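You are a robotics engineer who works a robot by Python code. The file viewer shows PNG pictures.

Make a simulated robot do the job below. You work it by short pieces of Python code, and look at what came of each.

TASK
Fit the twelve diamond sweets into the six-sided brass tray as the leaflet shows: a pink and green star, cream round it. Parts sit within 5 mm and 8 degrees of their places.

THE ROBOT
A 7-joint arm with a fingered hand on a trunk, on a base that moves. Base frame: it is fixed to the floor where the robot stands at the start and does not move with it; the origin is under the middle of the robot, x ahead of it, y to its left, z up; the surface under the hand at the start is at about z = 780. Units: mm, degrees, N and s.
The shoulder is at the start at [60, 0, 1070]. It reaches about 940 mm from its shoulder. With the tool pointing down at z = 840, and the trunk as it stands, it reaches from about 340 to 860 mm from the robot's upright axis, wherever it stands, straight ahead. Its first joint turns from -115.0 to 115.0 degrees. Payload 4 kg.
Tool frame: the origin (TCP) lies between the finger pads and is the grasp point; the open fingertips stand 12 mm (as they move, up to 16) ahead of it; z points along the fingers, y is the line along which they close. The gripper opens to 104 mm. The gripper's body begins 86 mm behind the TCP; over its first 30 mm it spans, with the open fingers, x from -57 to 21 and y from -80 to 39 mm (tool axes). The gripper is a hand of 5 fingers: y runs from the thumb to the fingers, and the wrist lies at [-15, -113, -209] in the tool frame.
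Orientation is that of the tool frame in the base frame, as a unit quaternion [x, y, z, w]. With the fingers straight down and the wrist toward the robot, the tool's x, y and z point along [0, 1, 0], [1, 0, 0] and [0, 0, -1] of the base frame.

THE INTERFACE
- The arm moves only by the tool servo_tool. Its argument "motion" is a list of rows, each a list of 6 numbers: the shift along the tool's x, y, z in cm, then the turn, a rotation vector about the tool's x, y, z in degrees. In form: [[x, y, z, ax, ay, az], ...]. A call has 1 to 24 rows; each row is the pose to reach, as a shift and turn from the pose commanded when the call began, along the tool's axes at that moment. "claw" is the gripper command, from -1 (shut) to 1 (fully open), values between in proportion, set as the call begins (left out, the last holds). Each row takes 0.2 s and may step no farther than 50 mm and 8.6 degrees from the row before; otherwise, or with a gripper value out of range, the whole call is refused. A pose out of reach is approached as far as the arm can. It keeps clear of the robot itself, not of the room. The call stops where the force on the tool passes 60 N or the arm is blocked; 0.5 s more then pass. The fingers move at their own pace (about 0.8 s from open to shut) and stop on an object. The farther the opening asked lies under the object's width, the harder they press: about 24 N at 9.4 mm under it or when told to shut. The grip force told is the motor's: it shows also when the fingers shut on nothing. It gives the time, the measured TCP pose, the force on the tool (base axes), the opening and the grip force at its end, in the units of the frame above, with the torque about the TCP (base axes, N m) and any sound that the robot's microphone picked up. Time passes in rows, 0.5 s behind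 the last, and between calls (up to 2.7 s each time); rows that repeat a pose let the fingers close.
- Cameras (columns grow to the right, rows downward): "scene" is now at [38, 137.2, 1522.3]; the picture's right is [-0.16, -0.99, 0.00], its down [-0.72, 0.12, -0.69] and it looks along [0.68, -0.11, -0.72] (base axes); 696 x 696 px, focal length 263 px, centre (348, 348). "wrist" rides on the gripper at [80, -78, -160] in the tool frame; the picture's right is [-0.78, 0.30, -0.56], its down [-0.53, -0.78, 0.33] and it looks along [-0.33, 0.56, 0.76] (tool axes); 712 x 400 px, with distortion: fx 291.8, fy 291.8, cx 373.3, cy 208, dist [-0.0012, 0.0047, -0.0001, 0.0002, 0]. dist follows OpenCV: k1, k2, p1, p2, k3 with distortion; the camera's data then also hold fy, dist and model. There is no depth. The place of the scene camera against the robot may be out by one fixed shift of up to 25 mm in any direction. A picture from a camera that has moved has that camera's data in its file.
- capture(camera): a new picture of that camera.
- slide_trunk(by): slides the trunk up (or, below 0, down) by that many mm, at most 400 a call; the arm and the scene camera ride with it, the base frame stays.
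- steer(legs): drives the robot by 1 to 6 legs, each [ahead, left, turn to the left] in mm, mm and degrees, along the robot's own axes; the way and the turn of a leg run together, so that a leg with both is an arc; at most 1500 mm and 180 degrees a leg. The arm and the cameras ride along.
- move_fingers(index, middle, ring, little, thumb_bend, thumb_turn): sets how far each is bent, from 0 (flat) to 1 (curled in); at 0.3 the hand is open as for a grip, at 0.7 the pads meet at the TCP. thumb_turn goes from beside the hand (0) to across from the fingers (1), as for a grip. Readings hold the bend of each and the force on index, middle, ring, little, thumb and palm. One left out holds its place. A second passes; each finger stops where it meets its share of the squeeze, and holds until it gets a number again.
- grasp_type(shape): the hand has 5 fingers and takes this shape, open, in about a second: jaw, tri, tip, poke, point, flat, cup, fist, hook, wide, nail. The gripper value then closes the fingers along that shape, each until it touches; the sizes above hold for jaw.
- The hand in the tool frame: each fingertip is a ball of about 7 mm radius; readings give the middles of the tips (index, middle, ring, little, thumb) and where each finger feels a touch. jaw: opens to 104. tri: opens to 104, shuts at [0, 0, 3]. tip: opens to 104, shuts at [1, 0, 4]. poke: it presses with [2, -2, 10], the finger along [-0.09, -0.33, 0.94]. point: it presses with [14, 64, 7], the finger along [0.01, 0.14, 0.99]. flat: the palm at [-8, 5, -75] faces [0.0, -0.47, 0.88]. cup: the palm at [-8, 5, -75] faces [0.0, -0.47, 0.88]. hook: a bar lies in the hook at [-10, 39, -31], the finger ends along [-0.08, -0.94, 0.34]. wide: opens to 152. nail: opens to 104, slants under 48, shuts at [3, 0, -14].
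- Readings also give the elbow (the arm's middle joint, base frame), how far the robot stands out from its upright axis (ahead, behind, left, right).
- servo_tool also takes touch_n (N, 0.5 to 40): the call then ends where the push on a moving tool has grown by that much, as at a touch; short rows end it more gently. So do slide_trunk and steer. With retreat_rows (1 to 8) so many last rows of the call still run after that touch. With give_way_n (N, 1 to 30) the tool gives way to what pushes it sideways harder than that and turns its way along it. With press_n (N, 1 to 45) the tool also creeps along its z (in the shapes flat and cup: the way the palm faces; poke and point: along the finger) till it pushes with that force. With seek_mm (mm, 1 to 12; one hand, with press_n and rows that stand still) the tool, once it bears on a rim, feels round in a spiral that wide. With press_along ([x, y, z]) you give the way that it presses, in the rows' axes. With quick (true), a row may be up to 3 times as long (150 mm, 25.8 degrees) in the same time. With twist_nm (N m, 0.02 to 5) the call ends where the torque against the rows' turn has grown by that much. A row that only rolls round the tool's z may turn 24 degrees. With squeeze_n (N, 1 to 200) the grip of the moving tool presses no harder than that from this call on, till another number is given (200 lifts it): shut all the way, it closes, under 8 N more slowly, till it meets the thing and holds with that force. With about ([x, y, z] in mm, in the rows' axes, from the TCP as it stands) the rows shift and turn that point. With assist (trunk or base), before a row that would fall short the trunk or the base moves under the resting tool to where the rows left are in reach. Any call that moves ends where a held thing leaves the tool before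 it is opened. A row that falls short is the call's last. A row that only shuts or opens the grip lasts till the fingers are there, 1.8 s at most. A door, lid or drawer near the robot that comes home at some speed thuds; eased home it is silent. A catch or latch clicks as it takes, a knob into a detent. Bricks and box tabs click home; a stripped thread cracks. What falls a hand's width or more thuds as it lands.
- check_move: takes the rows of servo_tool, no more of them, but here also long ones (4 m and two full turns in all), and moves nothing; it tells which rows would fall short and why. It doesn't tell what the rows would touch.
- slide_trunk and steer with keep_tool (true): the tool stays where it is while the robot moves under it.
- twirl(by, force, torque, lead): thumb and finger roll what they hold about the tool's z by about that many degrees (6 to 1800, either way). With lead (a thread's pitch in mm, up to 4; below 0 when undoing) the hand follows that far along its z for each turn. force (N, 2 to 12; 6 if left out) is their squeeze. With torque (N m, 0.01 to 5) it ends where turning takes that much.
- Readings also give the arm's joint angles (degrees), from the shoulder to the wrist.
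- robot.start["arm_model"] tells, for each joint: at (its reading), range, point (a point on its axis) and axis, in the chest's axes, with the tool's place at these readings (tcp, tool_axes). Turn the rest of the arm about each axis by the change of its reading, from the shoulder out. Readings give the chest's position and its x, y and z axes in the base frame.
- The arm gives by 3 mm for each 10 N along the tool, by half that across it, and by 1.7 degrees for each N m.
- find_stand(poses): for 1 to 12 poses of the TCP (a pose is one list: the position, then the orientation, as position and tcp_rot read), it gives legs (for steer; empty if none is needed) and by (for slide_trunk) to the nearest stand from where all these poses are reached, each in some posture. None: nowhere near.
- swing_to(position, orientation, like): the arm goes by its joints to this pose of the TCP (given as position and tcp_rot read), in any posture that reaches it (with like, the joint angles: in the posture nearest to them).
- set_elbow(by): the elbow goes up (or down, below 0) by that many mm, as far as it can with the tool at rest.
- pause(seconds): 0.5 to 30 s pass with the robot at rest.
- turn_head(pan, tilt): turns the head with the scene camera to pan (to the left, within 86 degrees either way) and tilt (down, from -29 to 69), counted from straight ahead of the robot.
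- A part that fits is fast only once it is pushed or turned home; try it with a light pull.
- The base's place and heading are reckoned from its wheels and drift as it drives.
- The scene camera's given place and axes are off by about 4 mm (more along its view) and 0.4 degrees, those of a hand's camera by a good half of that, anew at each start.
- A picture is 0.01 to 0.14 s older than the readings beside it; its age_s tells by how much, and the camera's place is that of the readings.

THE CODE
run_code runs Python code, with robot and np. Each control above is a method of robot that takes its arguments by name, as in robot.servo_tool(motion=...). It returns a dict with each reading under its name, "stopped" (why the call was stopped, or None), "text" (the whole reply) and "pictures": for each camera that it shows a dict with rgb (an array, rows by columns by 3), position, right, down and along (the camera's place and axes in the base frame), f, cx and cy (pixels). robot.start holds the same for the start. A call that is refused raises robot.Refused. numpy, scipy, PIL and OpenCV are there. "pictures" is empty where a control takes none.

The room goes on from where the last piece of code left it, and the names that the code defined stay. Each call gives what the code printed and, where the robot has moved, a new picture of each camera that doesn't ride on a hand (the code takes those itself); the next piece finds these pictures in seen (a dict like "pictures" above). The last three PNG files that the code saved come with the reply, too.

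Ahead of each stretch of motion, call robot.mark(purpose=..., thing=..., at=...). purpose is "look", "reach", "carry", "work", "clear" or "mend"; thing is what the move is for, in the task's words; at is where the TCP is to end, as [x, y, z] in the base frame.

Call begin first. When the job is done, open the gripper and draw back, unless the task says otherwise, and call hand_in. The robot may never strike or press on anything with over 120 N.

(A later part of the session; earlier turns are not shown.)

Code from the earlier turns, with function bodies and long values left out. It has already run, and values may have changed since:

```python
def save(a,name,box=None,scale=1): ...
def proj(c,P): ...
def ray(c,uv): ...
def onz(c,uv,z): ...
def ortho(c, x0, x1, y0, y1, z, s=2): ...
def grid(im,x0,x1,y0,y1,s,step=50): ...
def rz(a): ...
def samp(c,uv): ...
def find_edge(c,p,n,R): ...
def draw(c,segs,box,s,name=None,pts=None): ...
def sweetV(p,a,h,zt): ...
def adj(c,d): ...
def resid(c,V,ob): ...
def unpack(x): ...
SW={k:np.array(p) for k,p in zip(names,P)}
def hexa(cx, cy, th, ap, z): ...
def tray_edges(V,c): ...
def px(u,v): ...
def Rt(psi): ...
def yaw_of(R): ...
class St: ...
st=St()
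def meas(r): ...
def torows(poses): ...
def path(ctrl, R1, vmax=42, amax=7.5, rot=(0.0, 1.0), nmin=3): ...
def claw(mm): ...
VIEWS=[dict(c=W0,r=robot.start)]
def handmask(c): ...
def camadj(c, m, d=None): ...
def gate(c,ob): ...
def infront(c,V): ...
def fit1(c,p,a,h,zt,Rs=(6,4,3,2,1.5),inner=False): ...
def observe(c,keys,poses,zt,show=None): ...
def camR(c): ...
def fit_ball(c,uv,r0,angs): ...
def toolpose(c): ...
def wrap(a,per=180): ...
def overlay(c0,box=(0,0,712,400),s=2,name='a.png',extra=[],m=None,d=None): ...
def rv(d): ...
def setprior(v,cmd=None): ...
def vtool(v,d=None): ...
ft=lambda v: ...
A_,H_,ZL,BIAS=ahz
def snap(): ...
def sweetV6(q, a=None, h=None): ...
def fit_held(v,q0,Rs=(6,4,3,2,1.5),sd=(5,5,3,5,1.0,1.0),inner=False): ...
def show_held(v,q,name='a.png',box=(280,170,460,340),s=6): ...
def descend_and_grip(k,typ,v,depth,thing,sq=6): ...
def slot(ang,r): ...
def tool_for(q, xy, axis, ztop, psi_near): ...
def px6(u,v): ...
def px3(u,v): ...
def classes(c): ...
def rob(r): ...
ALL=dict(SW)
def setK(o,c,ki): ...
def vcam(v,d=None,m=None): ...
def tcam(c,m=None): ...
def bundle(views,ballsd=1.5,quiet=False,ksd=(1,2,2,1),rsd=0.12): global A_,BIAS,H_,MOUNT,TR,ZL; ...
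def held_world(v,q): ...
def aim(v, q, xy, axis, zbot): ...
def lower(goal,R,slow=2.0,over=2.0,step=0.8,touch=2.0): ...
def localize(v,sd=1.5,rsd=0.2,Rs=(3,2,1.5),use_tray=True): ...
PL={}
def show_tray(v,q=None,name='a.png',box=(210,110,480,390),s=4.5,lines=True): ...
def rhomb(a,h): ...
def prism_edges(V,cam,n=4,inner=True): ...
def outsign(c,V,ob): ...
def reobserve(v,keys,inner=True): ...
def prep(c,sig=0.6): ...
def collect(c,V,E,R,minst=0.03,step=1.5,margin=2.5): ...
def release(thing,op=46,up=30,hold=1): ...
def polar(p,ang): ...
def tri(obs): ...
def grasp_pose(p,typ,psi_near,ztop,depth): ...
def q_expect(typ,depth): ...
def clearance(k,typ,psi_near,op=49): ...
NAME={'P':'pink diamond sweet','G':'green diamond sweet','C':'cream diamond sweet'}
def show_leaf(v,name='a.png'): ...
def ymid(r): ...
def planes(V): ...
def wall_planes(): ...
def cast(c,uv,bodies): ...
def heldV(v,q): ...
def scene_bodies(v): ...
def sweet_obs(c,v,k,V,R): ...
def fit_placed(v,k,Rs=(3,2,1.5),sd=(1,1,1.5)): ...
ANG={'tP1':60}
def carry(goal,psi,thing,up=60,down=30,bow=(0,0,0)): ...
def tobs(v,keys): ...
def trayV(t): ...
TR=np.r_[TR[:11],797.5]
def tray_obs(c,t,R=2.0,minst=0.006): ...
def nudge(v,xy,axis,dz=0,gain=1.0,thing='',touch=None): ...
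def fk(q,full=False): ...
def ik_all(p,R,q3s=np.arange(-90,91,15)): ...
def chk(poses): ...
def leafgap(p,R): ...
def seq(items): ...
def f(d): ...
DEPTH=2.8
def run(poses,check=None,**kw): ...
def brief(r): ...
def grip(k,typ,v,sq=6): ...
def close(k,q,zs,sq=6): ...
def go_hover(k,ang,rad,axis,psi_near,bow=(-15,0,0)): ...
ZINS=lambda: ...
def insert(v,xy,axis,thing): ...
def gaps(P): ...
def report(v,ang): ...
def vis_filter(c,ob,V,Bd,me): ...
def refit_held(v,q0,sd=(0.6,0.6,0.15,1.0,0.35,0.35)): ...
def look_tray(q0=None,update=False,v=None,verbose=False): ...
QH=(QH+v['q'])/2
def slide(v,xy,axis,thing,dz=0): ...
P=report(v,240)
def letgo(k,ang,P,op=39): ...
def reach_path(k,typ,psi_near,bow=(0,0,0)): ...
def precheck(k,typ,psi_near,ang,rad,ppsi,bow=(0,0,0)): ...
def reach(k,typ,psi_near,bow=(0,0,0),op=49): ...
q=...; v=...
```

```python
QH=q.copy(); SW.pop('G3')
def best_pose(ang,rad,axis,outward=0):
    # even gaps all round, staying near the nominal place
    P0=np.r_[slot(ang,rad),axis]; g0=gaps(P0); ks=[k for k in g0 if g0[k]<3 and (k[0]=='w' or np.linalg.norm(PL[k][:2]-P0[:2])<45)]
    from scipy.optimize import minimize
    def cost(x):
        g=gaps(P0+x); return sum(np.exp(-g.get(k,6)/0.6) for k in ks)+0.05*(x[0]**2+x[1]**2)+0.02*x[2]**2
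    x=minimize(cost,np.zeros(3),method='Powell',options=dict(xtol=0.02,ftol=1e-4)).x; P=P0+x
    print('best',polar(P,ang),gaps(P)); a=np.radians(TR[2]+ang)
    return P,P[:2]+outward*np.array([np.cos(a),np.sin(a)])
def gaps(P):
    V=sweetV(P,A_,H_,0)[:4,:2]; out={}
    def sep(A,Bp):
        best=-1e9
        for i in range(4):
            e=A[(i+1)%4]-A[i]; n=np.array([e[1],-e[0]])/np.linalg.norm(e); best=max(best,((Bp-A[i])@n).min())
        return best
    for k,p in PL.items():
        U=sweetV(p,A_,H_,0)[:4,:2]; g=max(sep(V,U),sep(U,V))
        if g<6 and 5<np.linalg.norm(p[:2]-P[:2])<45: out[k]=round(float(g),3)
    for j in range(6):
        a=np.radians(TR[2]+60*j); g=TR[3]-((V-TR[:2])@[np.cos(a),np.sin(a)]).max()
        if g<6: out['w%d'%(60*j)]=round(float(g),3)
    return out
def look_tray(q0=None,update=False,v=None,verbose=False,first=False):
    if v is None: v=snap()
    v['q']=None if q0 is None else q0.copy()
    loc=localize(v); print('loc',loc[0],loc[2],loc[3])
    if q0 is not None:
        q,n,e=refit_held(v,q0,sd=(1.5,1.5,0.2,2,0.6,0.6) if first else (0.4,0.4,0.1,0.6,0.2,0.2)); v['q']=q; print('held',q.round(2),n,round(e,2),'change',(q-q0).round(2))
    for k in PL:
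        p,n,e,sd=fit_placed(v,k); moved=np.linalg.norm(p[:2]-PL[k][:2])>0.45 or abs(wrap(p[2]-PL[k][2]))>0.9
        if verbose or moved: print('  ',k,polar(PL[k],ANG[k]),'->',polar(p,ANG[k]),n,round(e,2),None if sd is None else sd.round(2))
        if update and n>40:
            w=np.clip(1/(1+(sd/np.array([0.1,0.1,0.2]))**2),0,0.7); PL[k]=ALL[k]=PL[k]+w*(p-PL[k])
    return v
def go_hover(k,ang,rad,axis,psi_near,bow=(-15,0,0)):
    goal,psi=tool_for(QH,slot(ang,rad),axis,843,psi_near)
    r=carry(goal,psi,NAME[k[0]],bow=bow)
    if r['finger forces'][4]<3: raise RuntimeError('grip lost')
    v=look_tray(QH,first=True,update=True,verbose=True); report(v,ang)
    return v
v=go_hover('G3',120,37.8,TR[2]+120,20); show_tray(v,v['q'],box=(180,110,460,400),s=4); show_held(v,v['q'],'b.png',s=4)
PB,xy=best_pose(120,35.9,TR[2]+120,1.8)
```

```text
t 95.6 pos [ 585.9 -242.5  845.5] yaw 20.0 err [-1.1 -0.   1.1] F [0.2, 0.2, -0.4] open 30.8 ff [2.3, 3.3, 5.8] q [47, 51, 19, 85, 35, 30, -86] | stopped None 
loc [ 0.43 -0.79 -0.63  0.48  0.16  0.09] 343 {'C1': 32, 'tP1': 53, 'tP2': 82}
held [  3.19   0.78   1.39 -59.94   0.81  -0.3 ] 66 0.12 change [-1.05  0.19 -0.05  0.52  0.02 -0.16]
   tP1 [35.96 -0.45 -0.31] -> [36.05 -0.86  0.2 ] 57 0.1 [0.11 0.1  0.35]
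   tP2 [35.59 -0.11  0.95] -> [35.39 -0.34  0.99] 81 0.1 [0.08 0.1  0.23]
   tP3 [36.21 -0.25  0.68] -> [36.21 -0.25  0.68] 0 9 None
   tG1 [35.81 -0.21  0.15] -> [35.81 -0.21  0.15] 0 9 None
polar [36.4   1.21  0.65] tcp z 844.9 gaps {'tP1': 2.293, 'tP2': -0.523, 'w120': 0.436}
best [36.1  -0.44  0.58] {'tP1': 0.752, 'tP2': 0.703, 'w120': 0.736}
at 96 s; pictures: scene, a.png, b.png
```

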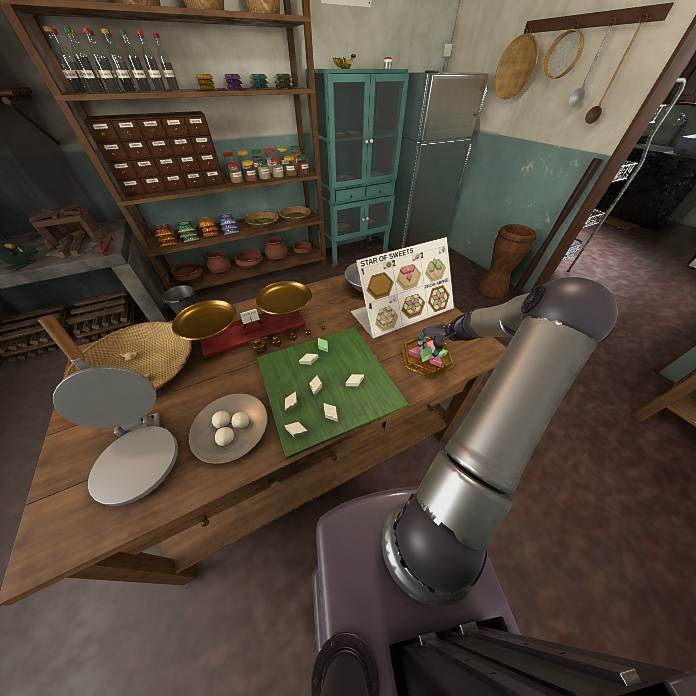

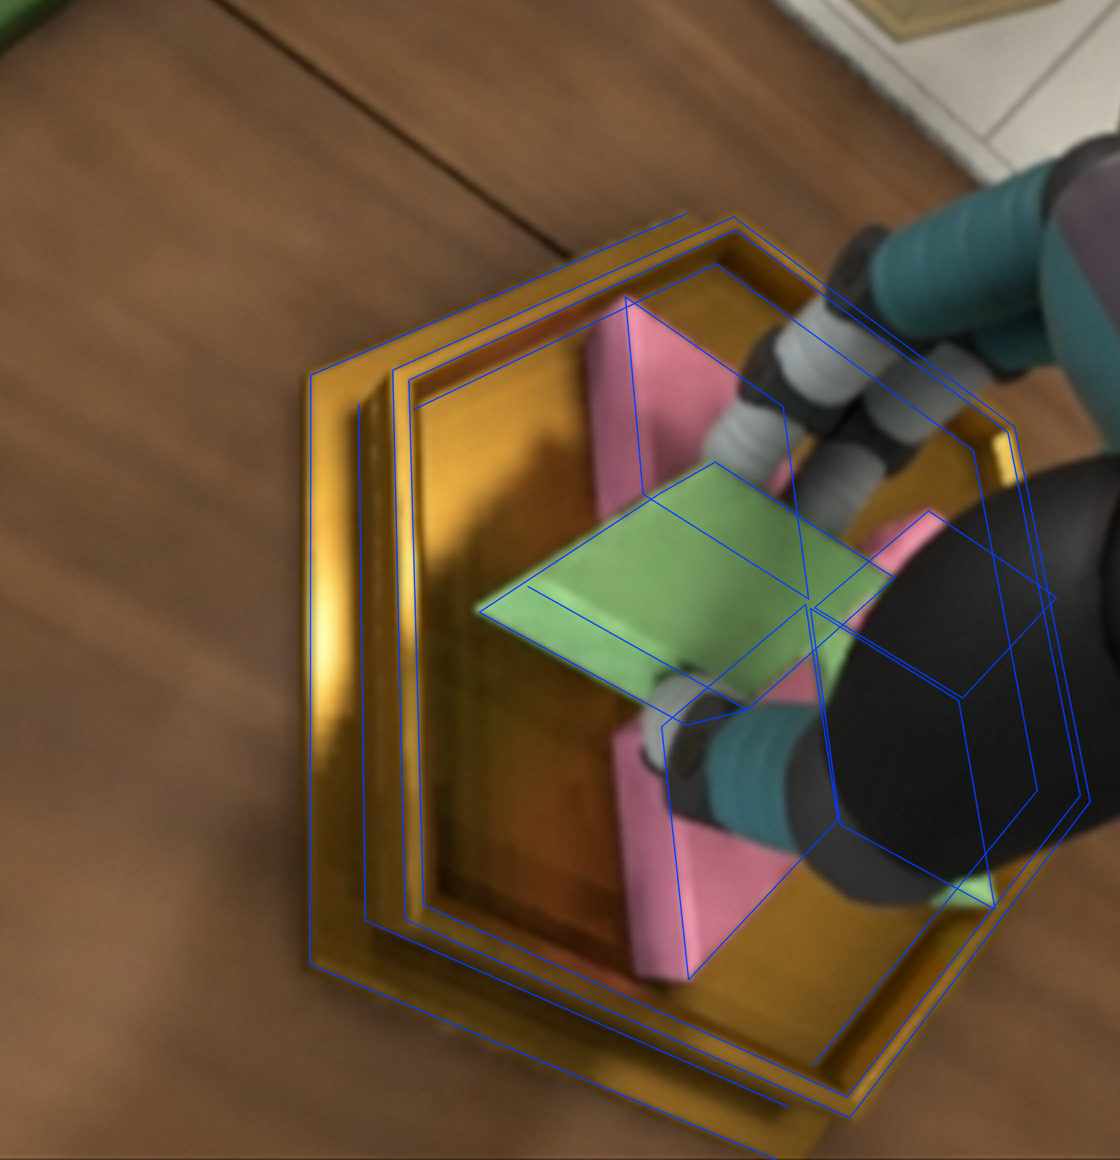

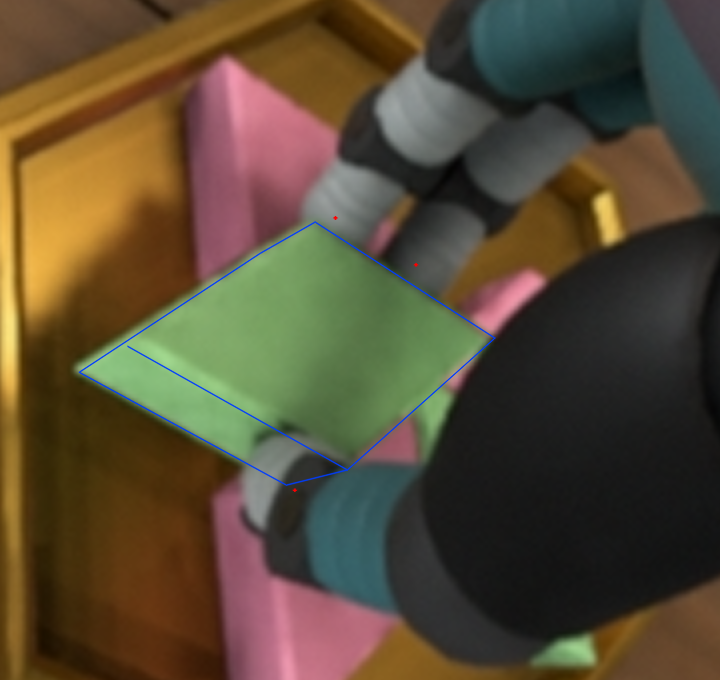

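```python
Vg=v; Vpk=VIEWS[-2]
def crop_held(v,q,pts=None):
    c=tcam(v['c']); V=sweetV6(q)
    return draw(c,[(V[i],V[j]) for i,j,_ in prism_edges(V,c)],(290,215,410,295),10,None,pts=pts)
save(np.vstack([crop_held(Vg,Vg['q'],Vg['hob'][:,3:5]),crop_held(Vpk,QH)]),'a.png')
print(fit_held(Vg,QH,Rs=(2.5,1.8,1.5),inner=True,sd=(2,2,0.2,3,0.5,0.5)))
```

```text
(array([  3.31179885,   0.78195862,   1.2427119 , -59.64170782,   0.65247681,   0.02610272]), 93, np.float64(0.22344616443707738), array([0.16094023, 0.09975559, 0.18372882, 0.23042084, 0.23005807, 0.39874072]))
at 96 s; pictures: a.png
```

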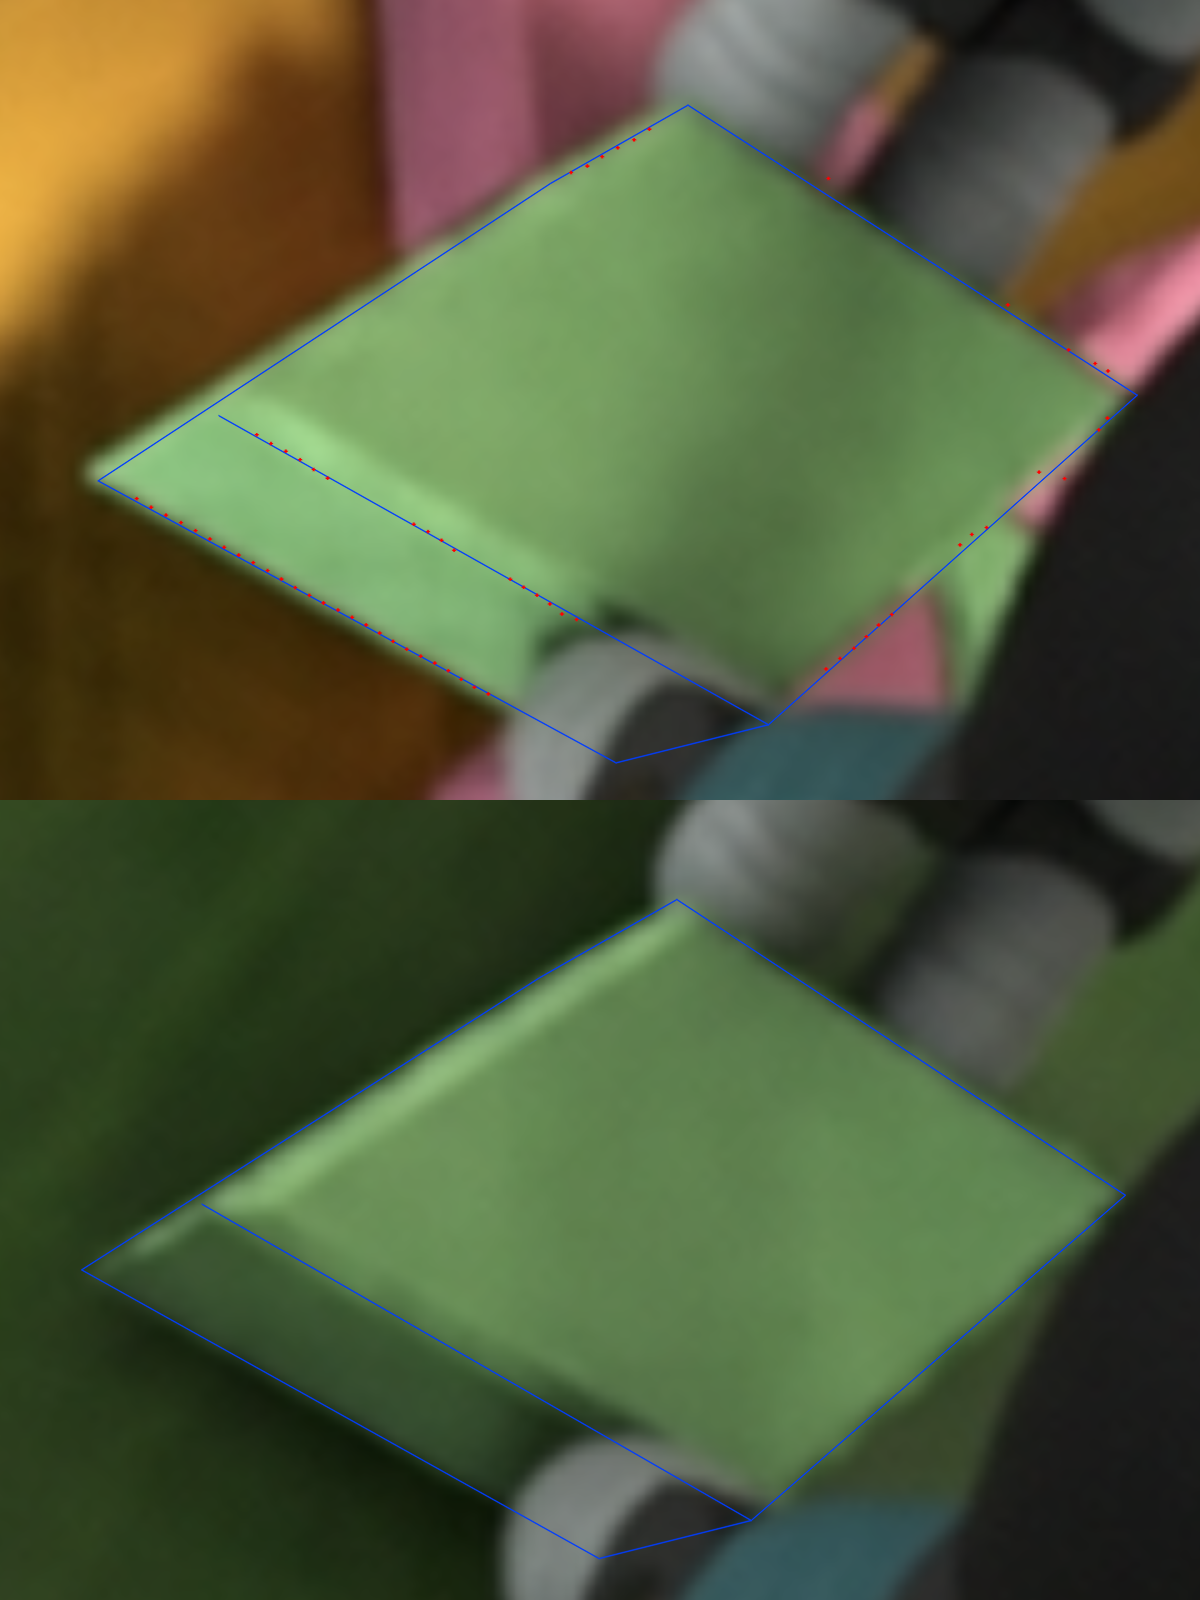

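```python
QH=(QH+Vg['q'])/2; Vg['q']=QH.copy(); report(Vg,120)
r=insert(Vg,xy,PB[2],NAME['G'])
v=look_tray(QH); v['q']=(v['q']+QH)/2; P=report(v,120)
if not r['stopped'] and abs(vtool(v)[0][2]-ZINS())<1.5:
    r=slide(v,PB[:2],PB[2],NAME['G']); v=look_tray(QH); v['q']=(v['q']+QH)/2; P=report(v,120)
show_tray(v,v['q'],box=(230,130,460,380),s=4); show_tray(v,None,'b.png',box=(230,130,460,380),s=4,lines=False);
```

```text
polar [36.92  1.03  0.39] tcp z 844.9 gaps {'tP1': 2.529, 'tP2': -0.238, 'w120': -0.079}
t 97.3 pos [ 587.5 -239.8  828.3] yaw 20.0 err [ 0.3  0.9 -0.2] F [0.7, -0.3, -1.0] open 30.8 ff [2.5, 3.4, 5.8] q [48, 53, 20, 85, 35, 28, -87] | stopped None 
loc [ 0.54  0.27 -0.21  0.28  0.06 -0.13] 387 {'tP1': 58, 'tP2': 70, 'tP3': 15, 'tG1': 27}
held [  3.65   0.71   1.41 -60.28   0.81  -0.24] 64 0.08 change [-0.07  0.02 -0.01 -0.07  0.02 -0.01]
   tP3 [36.21 -0.25  0.68] -> [36.73 -0.07  0.37] 14 0.08 [0.71 0.21 1.17]
polar [38.48 -1.59  0.22] tcp z 828.4 gaps {'tP1': 1.137, 'tP2': 2.725, 'w120': -1.643}
t 98.1 pos [ 588.8 -242.4  829.2] yaw 20.0 err [0.5 0.7 0.7] F [-0.4, 0.4, -0.7] open 30.8 ff [2.5, 3.3, 5.8] q [48, 53, 19, 84, 35, 28, -87] | stopped None 
loc [ 0.16 -0.02 -0.32  0.35  0.03 -0.19] 371 {'tP1': 69, 'tP2': 69, 'tP3': 15, 'tG1': 21}
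held [  3.4    0.67   1.4  -60.33   0.8   -0.22] 74 0.11 change [-0.31 -0.02 -0.01 -0.12  0.   -0.  ]
   tP3 [36.21 -0.25  0.68] -> [35.6  -0.43  0.03] 15 0.07 [0.66 0.21 1.11]
polar [36.17  0.14  0.25] tcp z 828.5 gaps {'tP1': 1.457, 'tP2': 0.068, 'w120': 0.666}
at 98 s; pictures: scene, a.png, b.png
```

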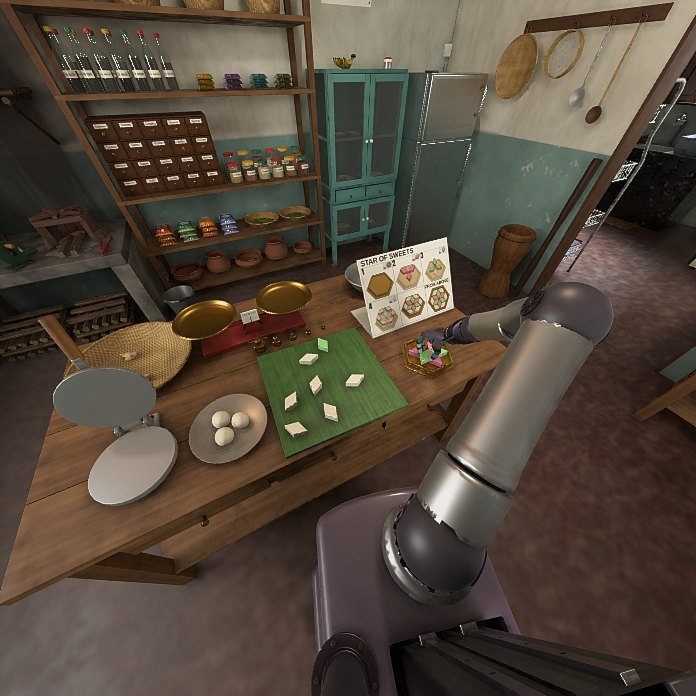

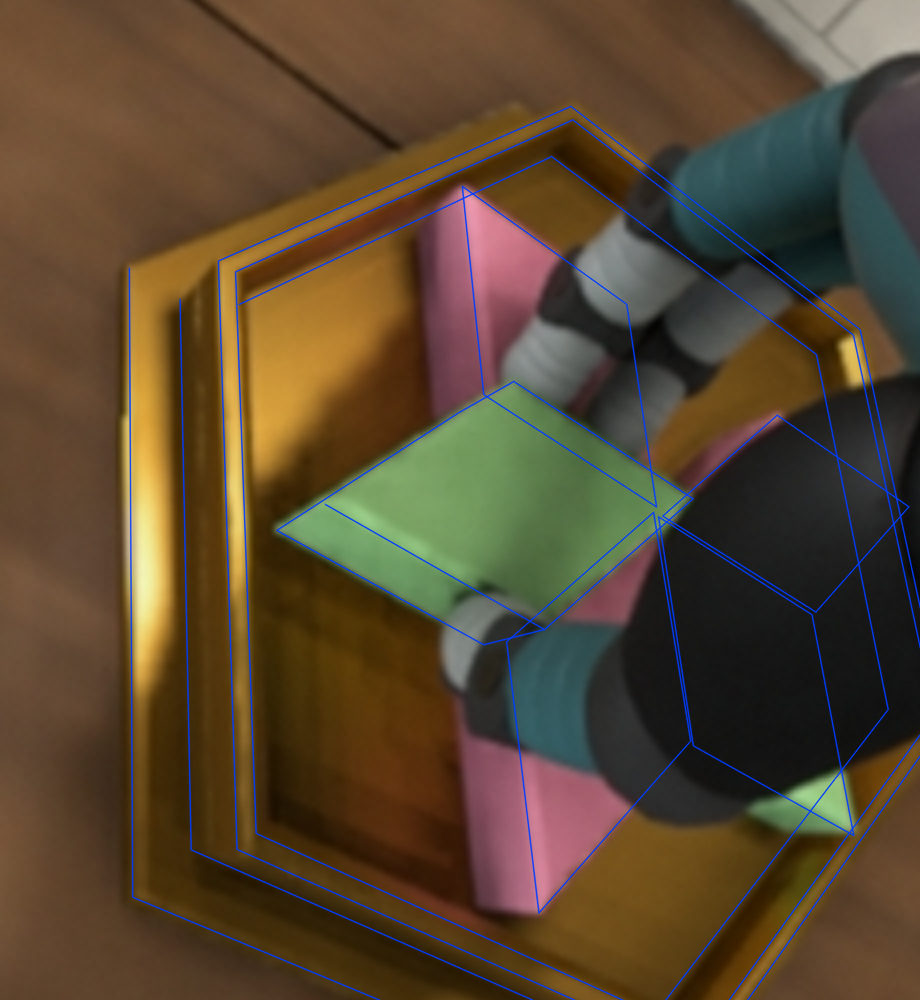

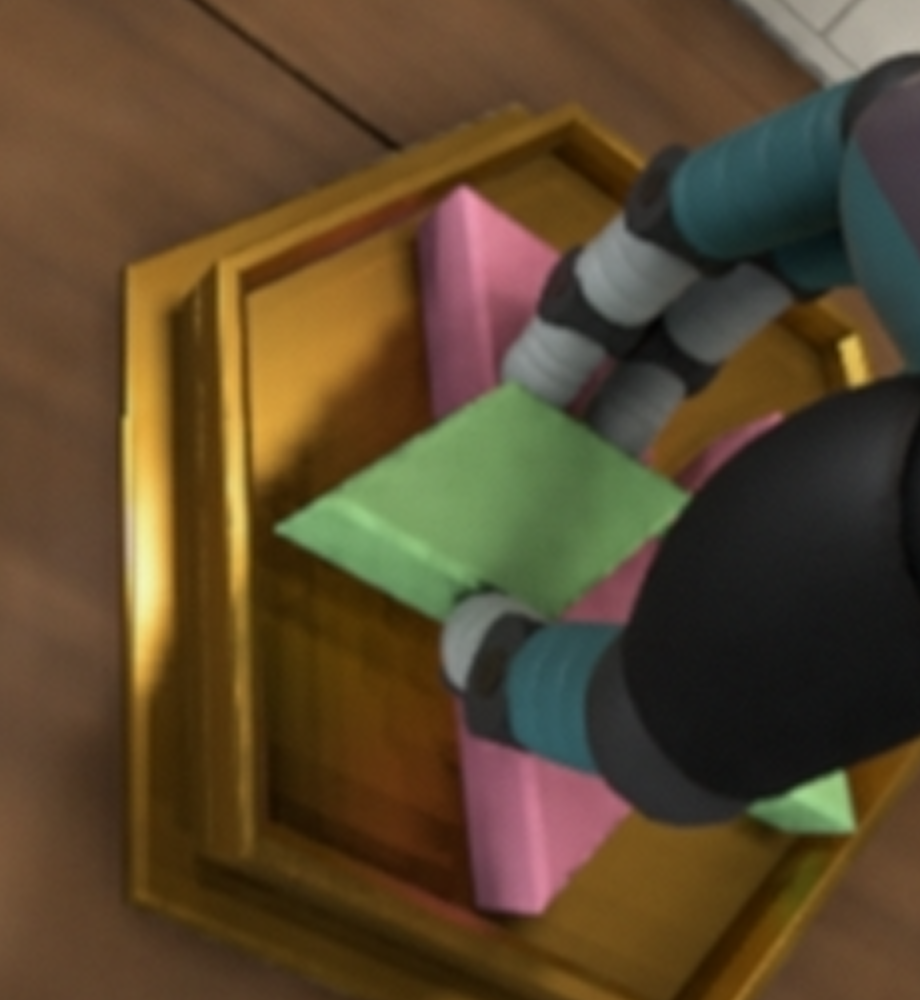

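```python
def letgo(k,ang,P,op=39):
    r=release(NAME[k[0]],op,up=22)
    t='t'+k; ANG[t]=ang; PL[t]=ALL[t]=np.array(P,float)
    v=look_tray(update=True,verbose=True)
    a=show_tray(v,None,None,box=(180,100,460,400),s=2.8); b=show_tray(v,None,None,box=(180,100,460,400),s=2.8,lines=False); save(np.hstack([a,b]),'a.png'); return v
v=letgo('G3',120,P)
precheck('G2','B',80,0,36,79.5,bow=(-25,0,0))
```

```text
t 100.0 pos [ 587.6 -242.2  851. ] yaw 20.0 err [-0.7  0.9  0.5] F [0.6, 0.3, -0.5] open 38.8 ff [0.1, 0.0, 0.1] q [47, 50, 19, 85, 34, 30, -85] | stopped None 
loc [ 0.41 -0.14 -1.22  0.35  0.19 -0.16] 338 {'C1': 39, 'tP1': 85, 'tP2': 75, 'tP3': 15, 'tG3': 59}
   tP1 [36.   -0.63 -0.18] -> [36.12 -0.75 -0.11] 86 0.07 [0.09 0.1  0.2 ]
   tP2 [35.48 -0.22  0.97] -> [35.55 -0.37  1.09] 75 0.08 [0.08 0.11 0.25]
   tP3 [36.21 -0.25  0.68] -> [36.21  0.24  0.25] 14 0.16 [0.33 0.18 1.17]
   tG1 [35.81 -0.21  0.15] -> [35.81 -0.21  0.15] 0 9 None
   tG3 [36.17  0.14  0.25] -> [35.38  0.61  0.33] 57 0.07 [0.24 0.65 0.24]
13 every row is in reach
at 100 s; pictures: scene, a.png
```

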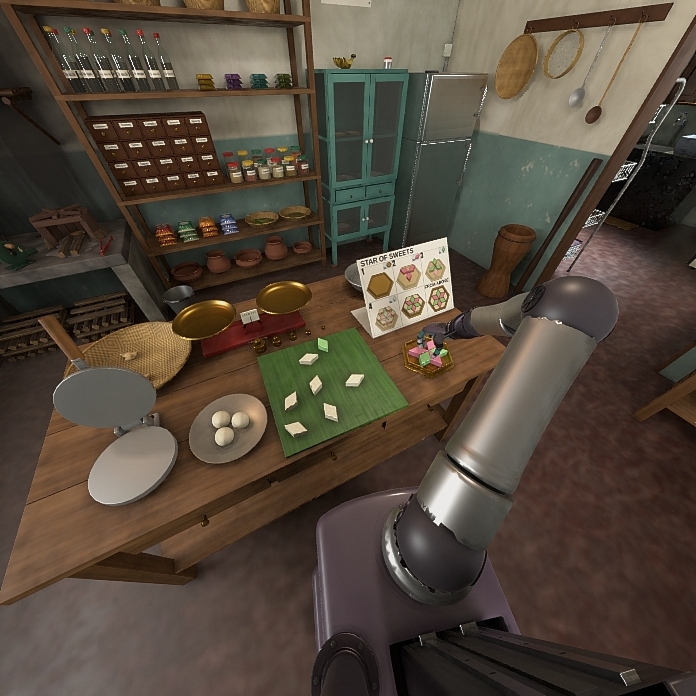

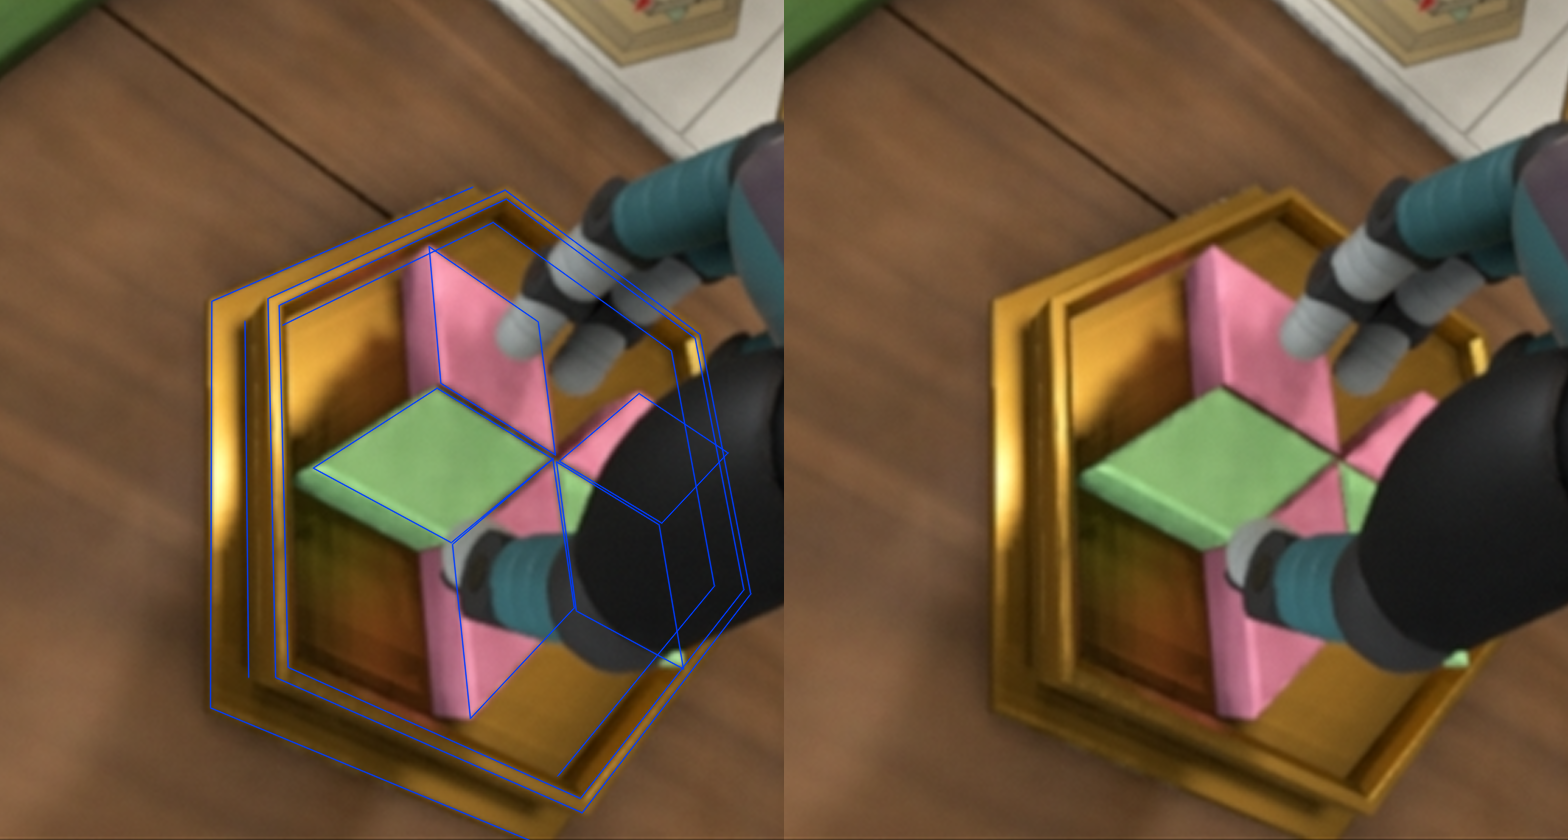

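```python
q=None
poses,gp,psi=reach_path('G2','B',80,(-25,0,0)); print('leaflet gap',round(min(leafgap(p,R) for p,R in poses if p[1]<-20)))
v,ok=reach('G2','B',80,bow=(-25,0,0)); show_leaf(v)
if ok: v,q=grip('G2','B',v)
```

```text
leaflet gap 30
t 103.7 pos [724.6 113.9 843.5] yaw 85.8 err [ 1.8 -0.2 -1.4] F [-0.6, -0.5, 0.0] open 47.1 ff [0.0, 0.1, 0.0] q [7, 76, 25, 34, 14, 70, -91] | stopped None 
loc (array([ 0.78,  0.58, -0.1 , -0.28,  0.08, -0.31]), array([0.08, 0.08, 0.18, 0.08, 0.06, 0.03]), 0, {'G2': 125, 'C2': 132, 'C3': 299})
target [-1.29 -0.02 -0.3 ] 128 0.12 ok True
t 105.4 pos [720.8 113.8 817.5] yaw 86.2 err [ 1.  -0.6  1.6] F [-0.5, -0.2, 0.3] open 47.1 ff [0.1, 0.1, 0.1] q [7, 78, 25, 35, 14, 68, -93] | stopped None 
loc (array([ 0.94,  0.37, -0.26, -0.28,  0.12, -0.19]), array([0.05, 0.05, 0.12, 0.07, 0.05, 0.03]), 0, {'G2': 134, 'C2': 168, 'C3': 262})
before closing [  3.2  -0.8   2.6 -60.2   0.2  -0. ] 134 0.11 zs 2.2660240325481027
t 107.0 pos [720.8 113.3 817.5] yaw 86.2 err [ 1.  -1.1  1.6] F [-0.1, -0.6, 0.4] open 31.5 ff [3.1, 2.3, 5.3] q [7, 78, 25, 35, 14, 68, -93] | stopped None 
held [  3.21   0.78   2.48 -59.88   0.36  -0.27] 94 0.12 finger mid 0.20 ['touch: [[8.9, 17.7, 4.2], [-9.1, 17.8, 3.6], -, -, [0.0, -17.3, 3.4]]']
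at 107 s; pictures: scene, a.png, b.png
```

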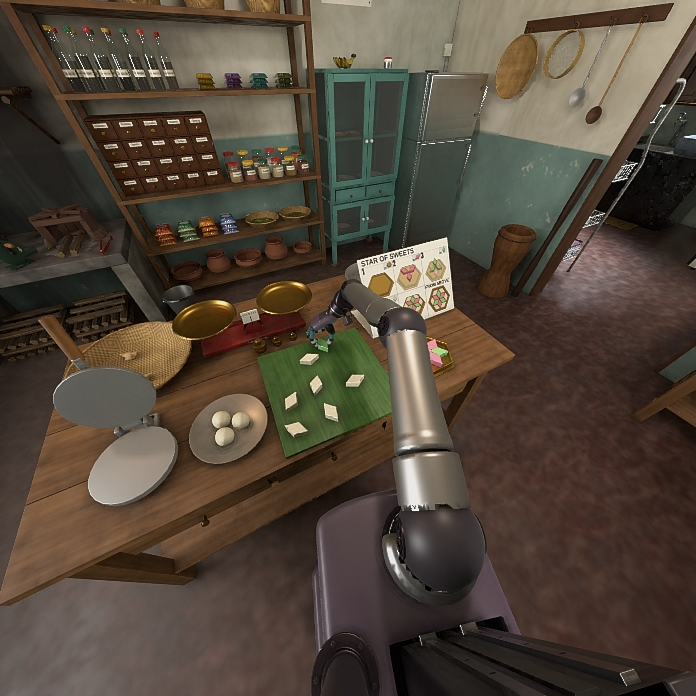

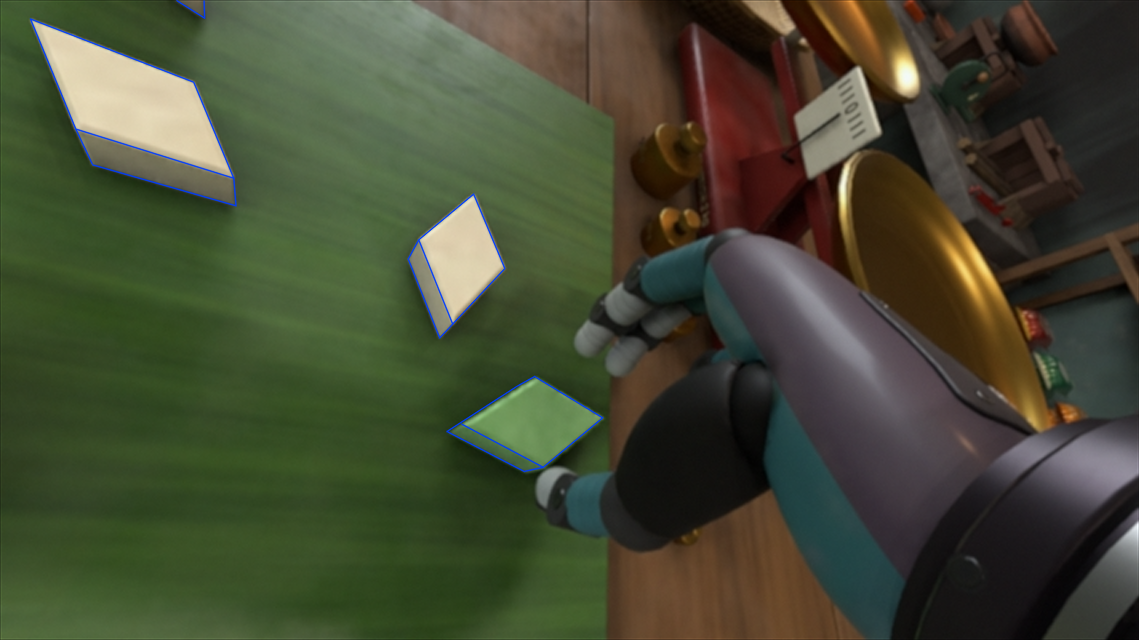

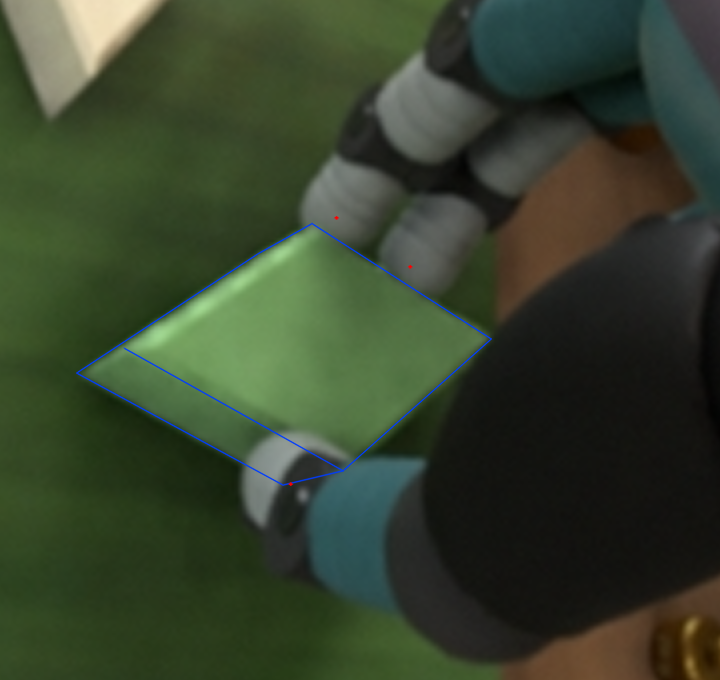

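```python
QH=q.copy(); SW.pop('G2')
v=go_hover('G2',0,37.8,TR[2],80,bow=(-35,0,0)); show_tray(v,v['q'],box=(130,100,460,400),s=4); show_held(v,v['q'],'b.png',s=4)
QH=(QH+v['q'])/2; v['q']=QH.copy(); report(v,0)
PB,xy=best_pose(0,35.9,TR[2],1.8)
```

```text
t 111.1 pos [ 653.7 -250.9  846. ] yaw 79.1 err [0.2 0.7 0.5] F [0.1, 0.1, -0.6] open 30.7 ff [2.8, 2.2, 5.2] q [36, 82, 23, 20, 12, 92, -110] | stopped None 
loc [ 0.89 -0.8  -0.62  0.94  0.37 -0.16] 415 {'tP1': 46, 'tP2': 99, 'tP3': 71, 'tG1': 112, 'tG3': 69}
held [  1.86   0.62   2.41 -59.26  -0.07  -0.07] 81 0.2 change [-1.35 -0.16 -0.06  0.62 -0.43  0.2 ]
   tP1 [36.06 -0.7  -0.15] -> [36.15 -0.47 -0.2 ] 47 0.09 [0.08 0.1  0.31]
   tP2 [35.53 -0.3   1.02] -> [35.79 -0.18  0.64] 104 0.04 [0.05 0.04 0.13]
   tP3 [36.21 -0.25  0.68] -> [36.16 -0.79  0.78] 72 0.29 [0.1  0.06 0.17]
   tG1 [35.81 -0.21  0.15] -> [34.35 -0.99  0.7 ] 141 0.07 [0.04 0.05 0.12]
   tG3 [36.12  0.13  0.28] -> [36.7   0.02  0.11] 68 0.06 [0.07 0.06 0.2 ]
polar [39.48 -2.06  0.3 ] tcp z 845.3 gaps {'tP1': 3.954, 'tP3': 1.404, 'w0': -2.647}
polar [38.94 -1.69 -0.01] tcp z 845.3 gaps {'tP1': 3.403, 'tP3': 1.423, 'w0': -2.1}
best [35.93 -0.47 -0.13] {'tP1': 0.866, 'tP3': 0.952, 'w0': 0.91}
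at 111 s; pictures: scene, a.png, b.png
```

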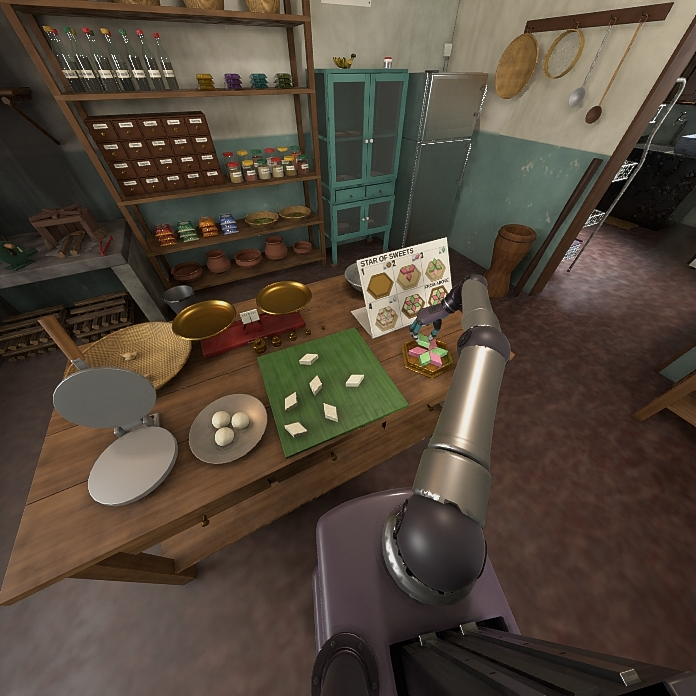

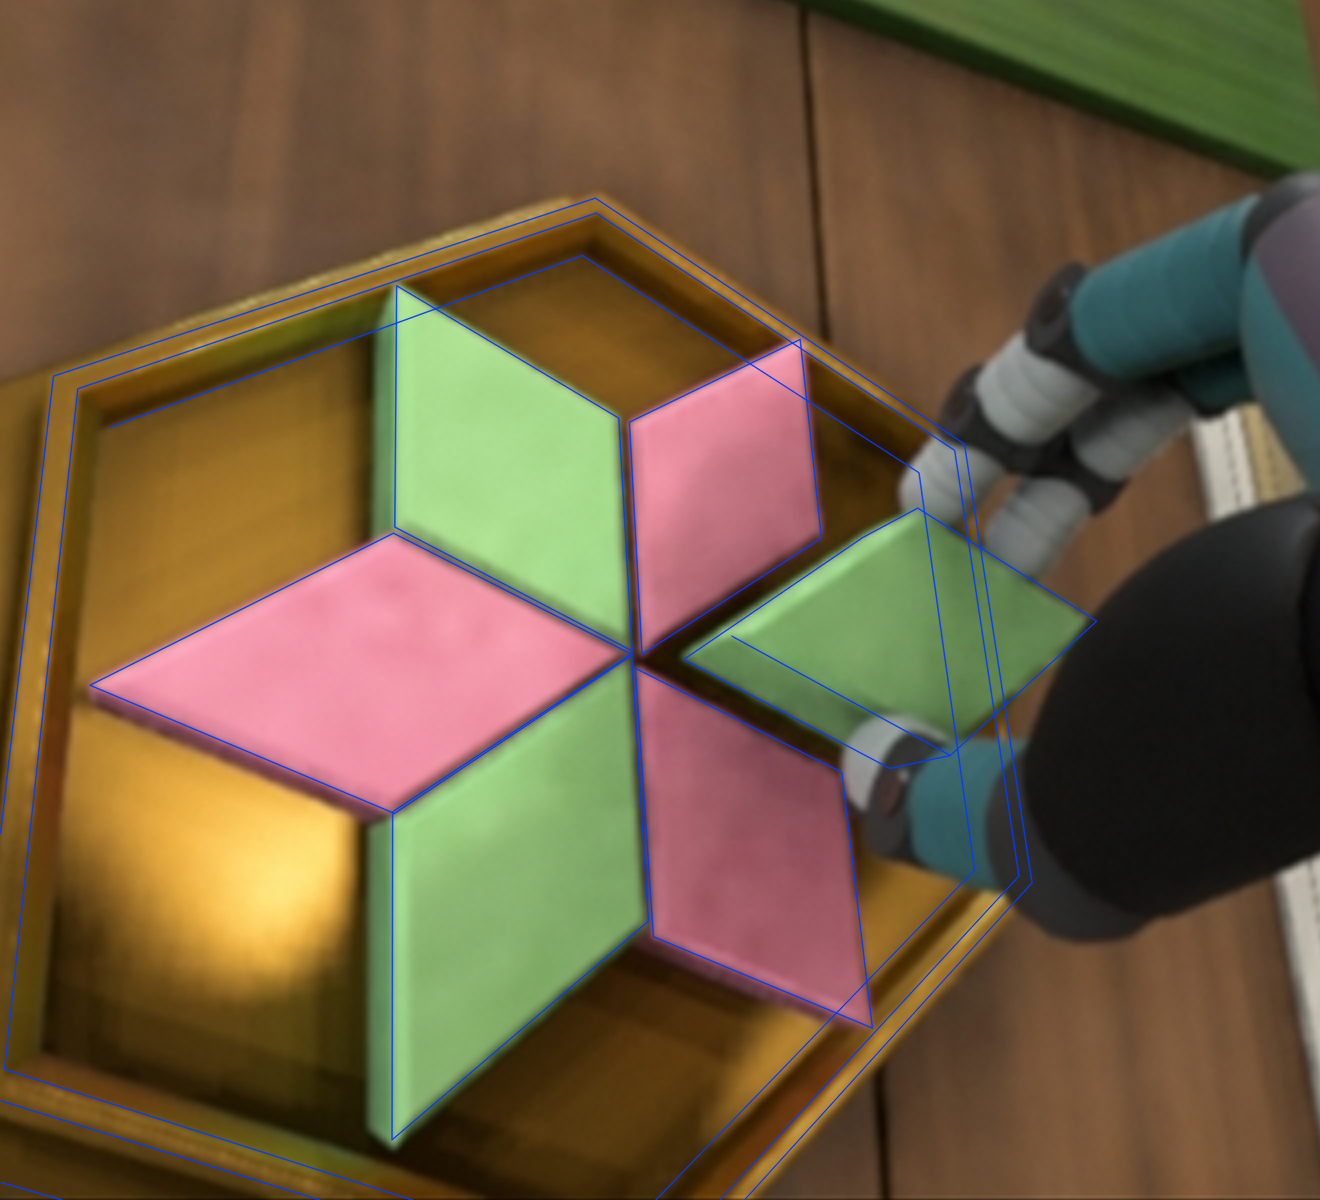

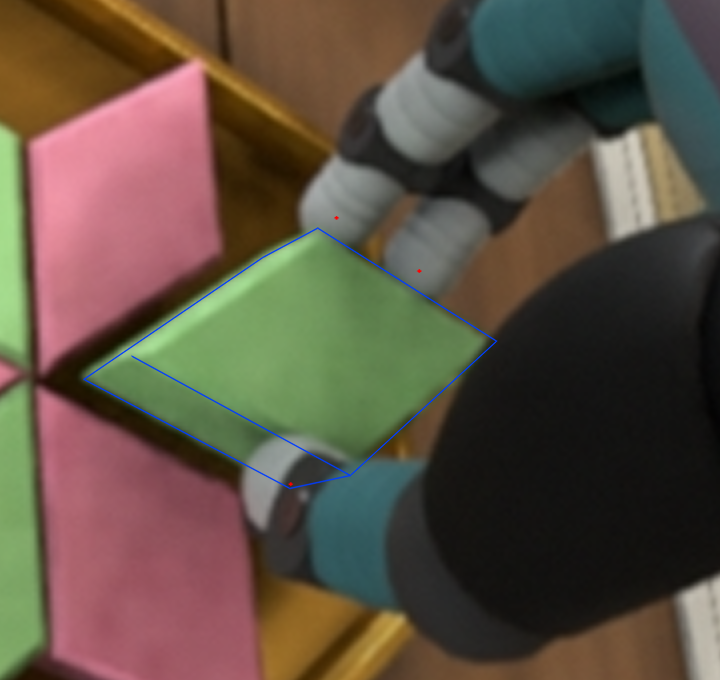

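```python
Vg2=v
for i,vv in enumerate(VIEWS):
    if i>=13: print(i,vv['r']['time_s'],vv['p'].round(0),round(yaw_of(vv['R'])),vv['d'].round(2),len(vv.get('to',[])),{k:len(o[1]) for k,o in vv.get('obs',{}).items()})
```

```text
13 41.2 [ 584. -274.  843.] -42 [-0.62 -0.22 -0.21  0.15  0.08 -0.23] 464 {'tP1': 159}
14 43.7 [ 584. -273.  815.] -41 [-0.83 -0.16 -0.1   0.11  0.2  -0.16] 508 {'tP1': 176}
15 46.6 [ 585. -274.  844.] -41 [-0.08  0.13 -0.64  0.04  0.16 -0.15] 471 {'tP1': 155, 'tP2': 144}
16 51.1 [661. 268. 845.] 22 [-0.11 -0.21  0.65  0.31  0.14  0.02] 0 {'G2': 130, 'C2': 112, 'G3': 134, 'P3': 133}
17 52.7 [662. 269. 816.] 21 [-0.64  0.29  0.07  0.28 -0.08 -0.02] 0 {'G2': 70, 'C2': 105, 'G3': 183, 'P3': 149}
18 54.3 [662. 269. 816.] 21 [0. 0. 0. 0. 0. 0.] 0 {'G2': 68, 'G3': 70, 'C2': 106, 'P3': 96}
19 58.5 [ 637. -164.  869.] 21 [-0.05  1.86  1.19  0.11  0.11 -0.  ] 51 {'tP1': 27}
20 63.7 [ 642. -289.  845.] 20 [ 0.25  0.36 -0.48  0.08  0.1  -0.31] 436 {'tP1': 148, 'tP2': 223}
21 65.8 [ 643. -290.  818.] 21 [ 0.16 -0.43  0.11  0.22  0.02 -0.36] 443 {'tP1': 214, 'tP2': 249}
22 68.7 [ 643. -290.  847.] 21 [ 0.28  0.57  0.13 -0.17  0.2  -0.28] 473 {'tP1': 143, 'tP2': 216, 'tP3': 103}
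23 71.3 [601.  20. 845.] 35 [0.55 0.35 0.26 0.02 0.41 0.07] 0 {'G2': 109, 'C1': 172, 'C2': 165, 'C3': 294, 'C5': 130, 'G3': 55, 'G1': 139}
24 73.9 [601.  18. 815.] 35 [ 0.11  0.5   0.47 -0.07  0.36  0.11] 0 {'G2': 114, 'C1': 199, 'C2': 187, 'C3': 348, 'G1': 138}
25 75.5 [601.  18. 814.] 35 [0. 0. 0. 0. 0. 0.] 0 {}
26 79.2 [ 606. -296.  845.] 19 [-0.26 -0.18 -0.29  0.05 -0.06 -0.19] 403 {'tP1': 157, 'tP2': 146, 'tP3': 14}
27 80.8 [ 606. -297.  829.] 20 [ 0.03 -0.15 -0.92  0.28 -0.15 -0.11] 435 {'tP1': 180, 'tP2': 176, 'tP3': 21}
28 81.6 [ 607. -294.  829.] 20 [-0.04 -0.66 -1.24  0.48 -0.07  0.12] 424 {'tP1': 180, 'tP2': 190, 'tP3': 21}
29 83.6 [ 606. -294.  852.] 20 [ 0.17 -0.54 -0.83  0.61  0.14  0.12] 407 {'tP1': 152, 'tP2': 137, 'tP3': 34, 'tG1': 37}
30 88.3 [577. 262. 845.] 24 [-0.69 -0.4   0.25  0.09  0.08  0.19] 0 {'C3': 36, 'C5': 78, 'G3': 123}
31 89.9 [576. 262. 814.] 24 [ 0.54 -0.43  0.6   0.2  -0.21  0.07] 0 {'C3': 21, 'C5': 61, 'G3': 132}
32 91.1 [576. 262. 814.] 24 [0. 0. 0. 0. 0. 0.] 0 {}
33 95.6 [ 586. -243.  845.] 20 [ 0.43 -0.79 -0.63  0.48  0.16  0.09] 343 {'C1': 32, 'tP1': 53, 'tP2': 82}
34 97.3 [ 587. -241.  829.] 20 [ 0.54  0.27 -0.21  0.28  0.06 -0.13] 387 {'tP1': 58, 'tP2': 70, 'tP3': 15, 'tG1': 27}
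35 98.1 [ 588. -243.  829.] 20 [ 0.16 -0.02 -0.32  0.35  0.03 -0.19] 371 {'tP1': 69, 'tP2': 69, 'tP3': 15, 'tG1': 21}
36 100.0 [ 587. -242.  851.] 20 [ 0.41 -0.14 -1.22  0.35  0.19 -0.16] 338 {'C1': 39, 'tP1': 85, 'tP2': 75, 'tP3': 15, 'tG3': 59}
37 103.7 [724. 113. 844.] 86 [ 0.78  0.58 -0.1  -0.28  0.08 -0.31] 0 {'G2': 125, 'C2': 132, 'C3': 299}
38 105.4 [720. 114. 816.] 86 [ 0.94  0.37 -0.26 -0.28  0.12 -0.19] 0 {'G2': 134, 'C2': 168, 'C3': 262}
39 107.0 [720. 113. 816.] 86 [0. 0. 0. 0. 0. 0.] 0 {}
40 111.1 [ 654. -252.  846.] 79 [ 0.89 -0.8  -0.62  0.94  0.37 -0.16] 415 {'tP1': 46, 'tP2': 99, 'tP3': 71, 'tG1': 112, 'tG3': 69}
at 111 s; pictures: none, as the robot has not moved
```

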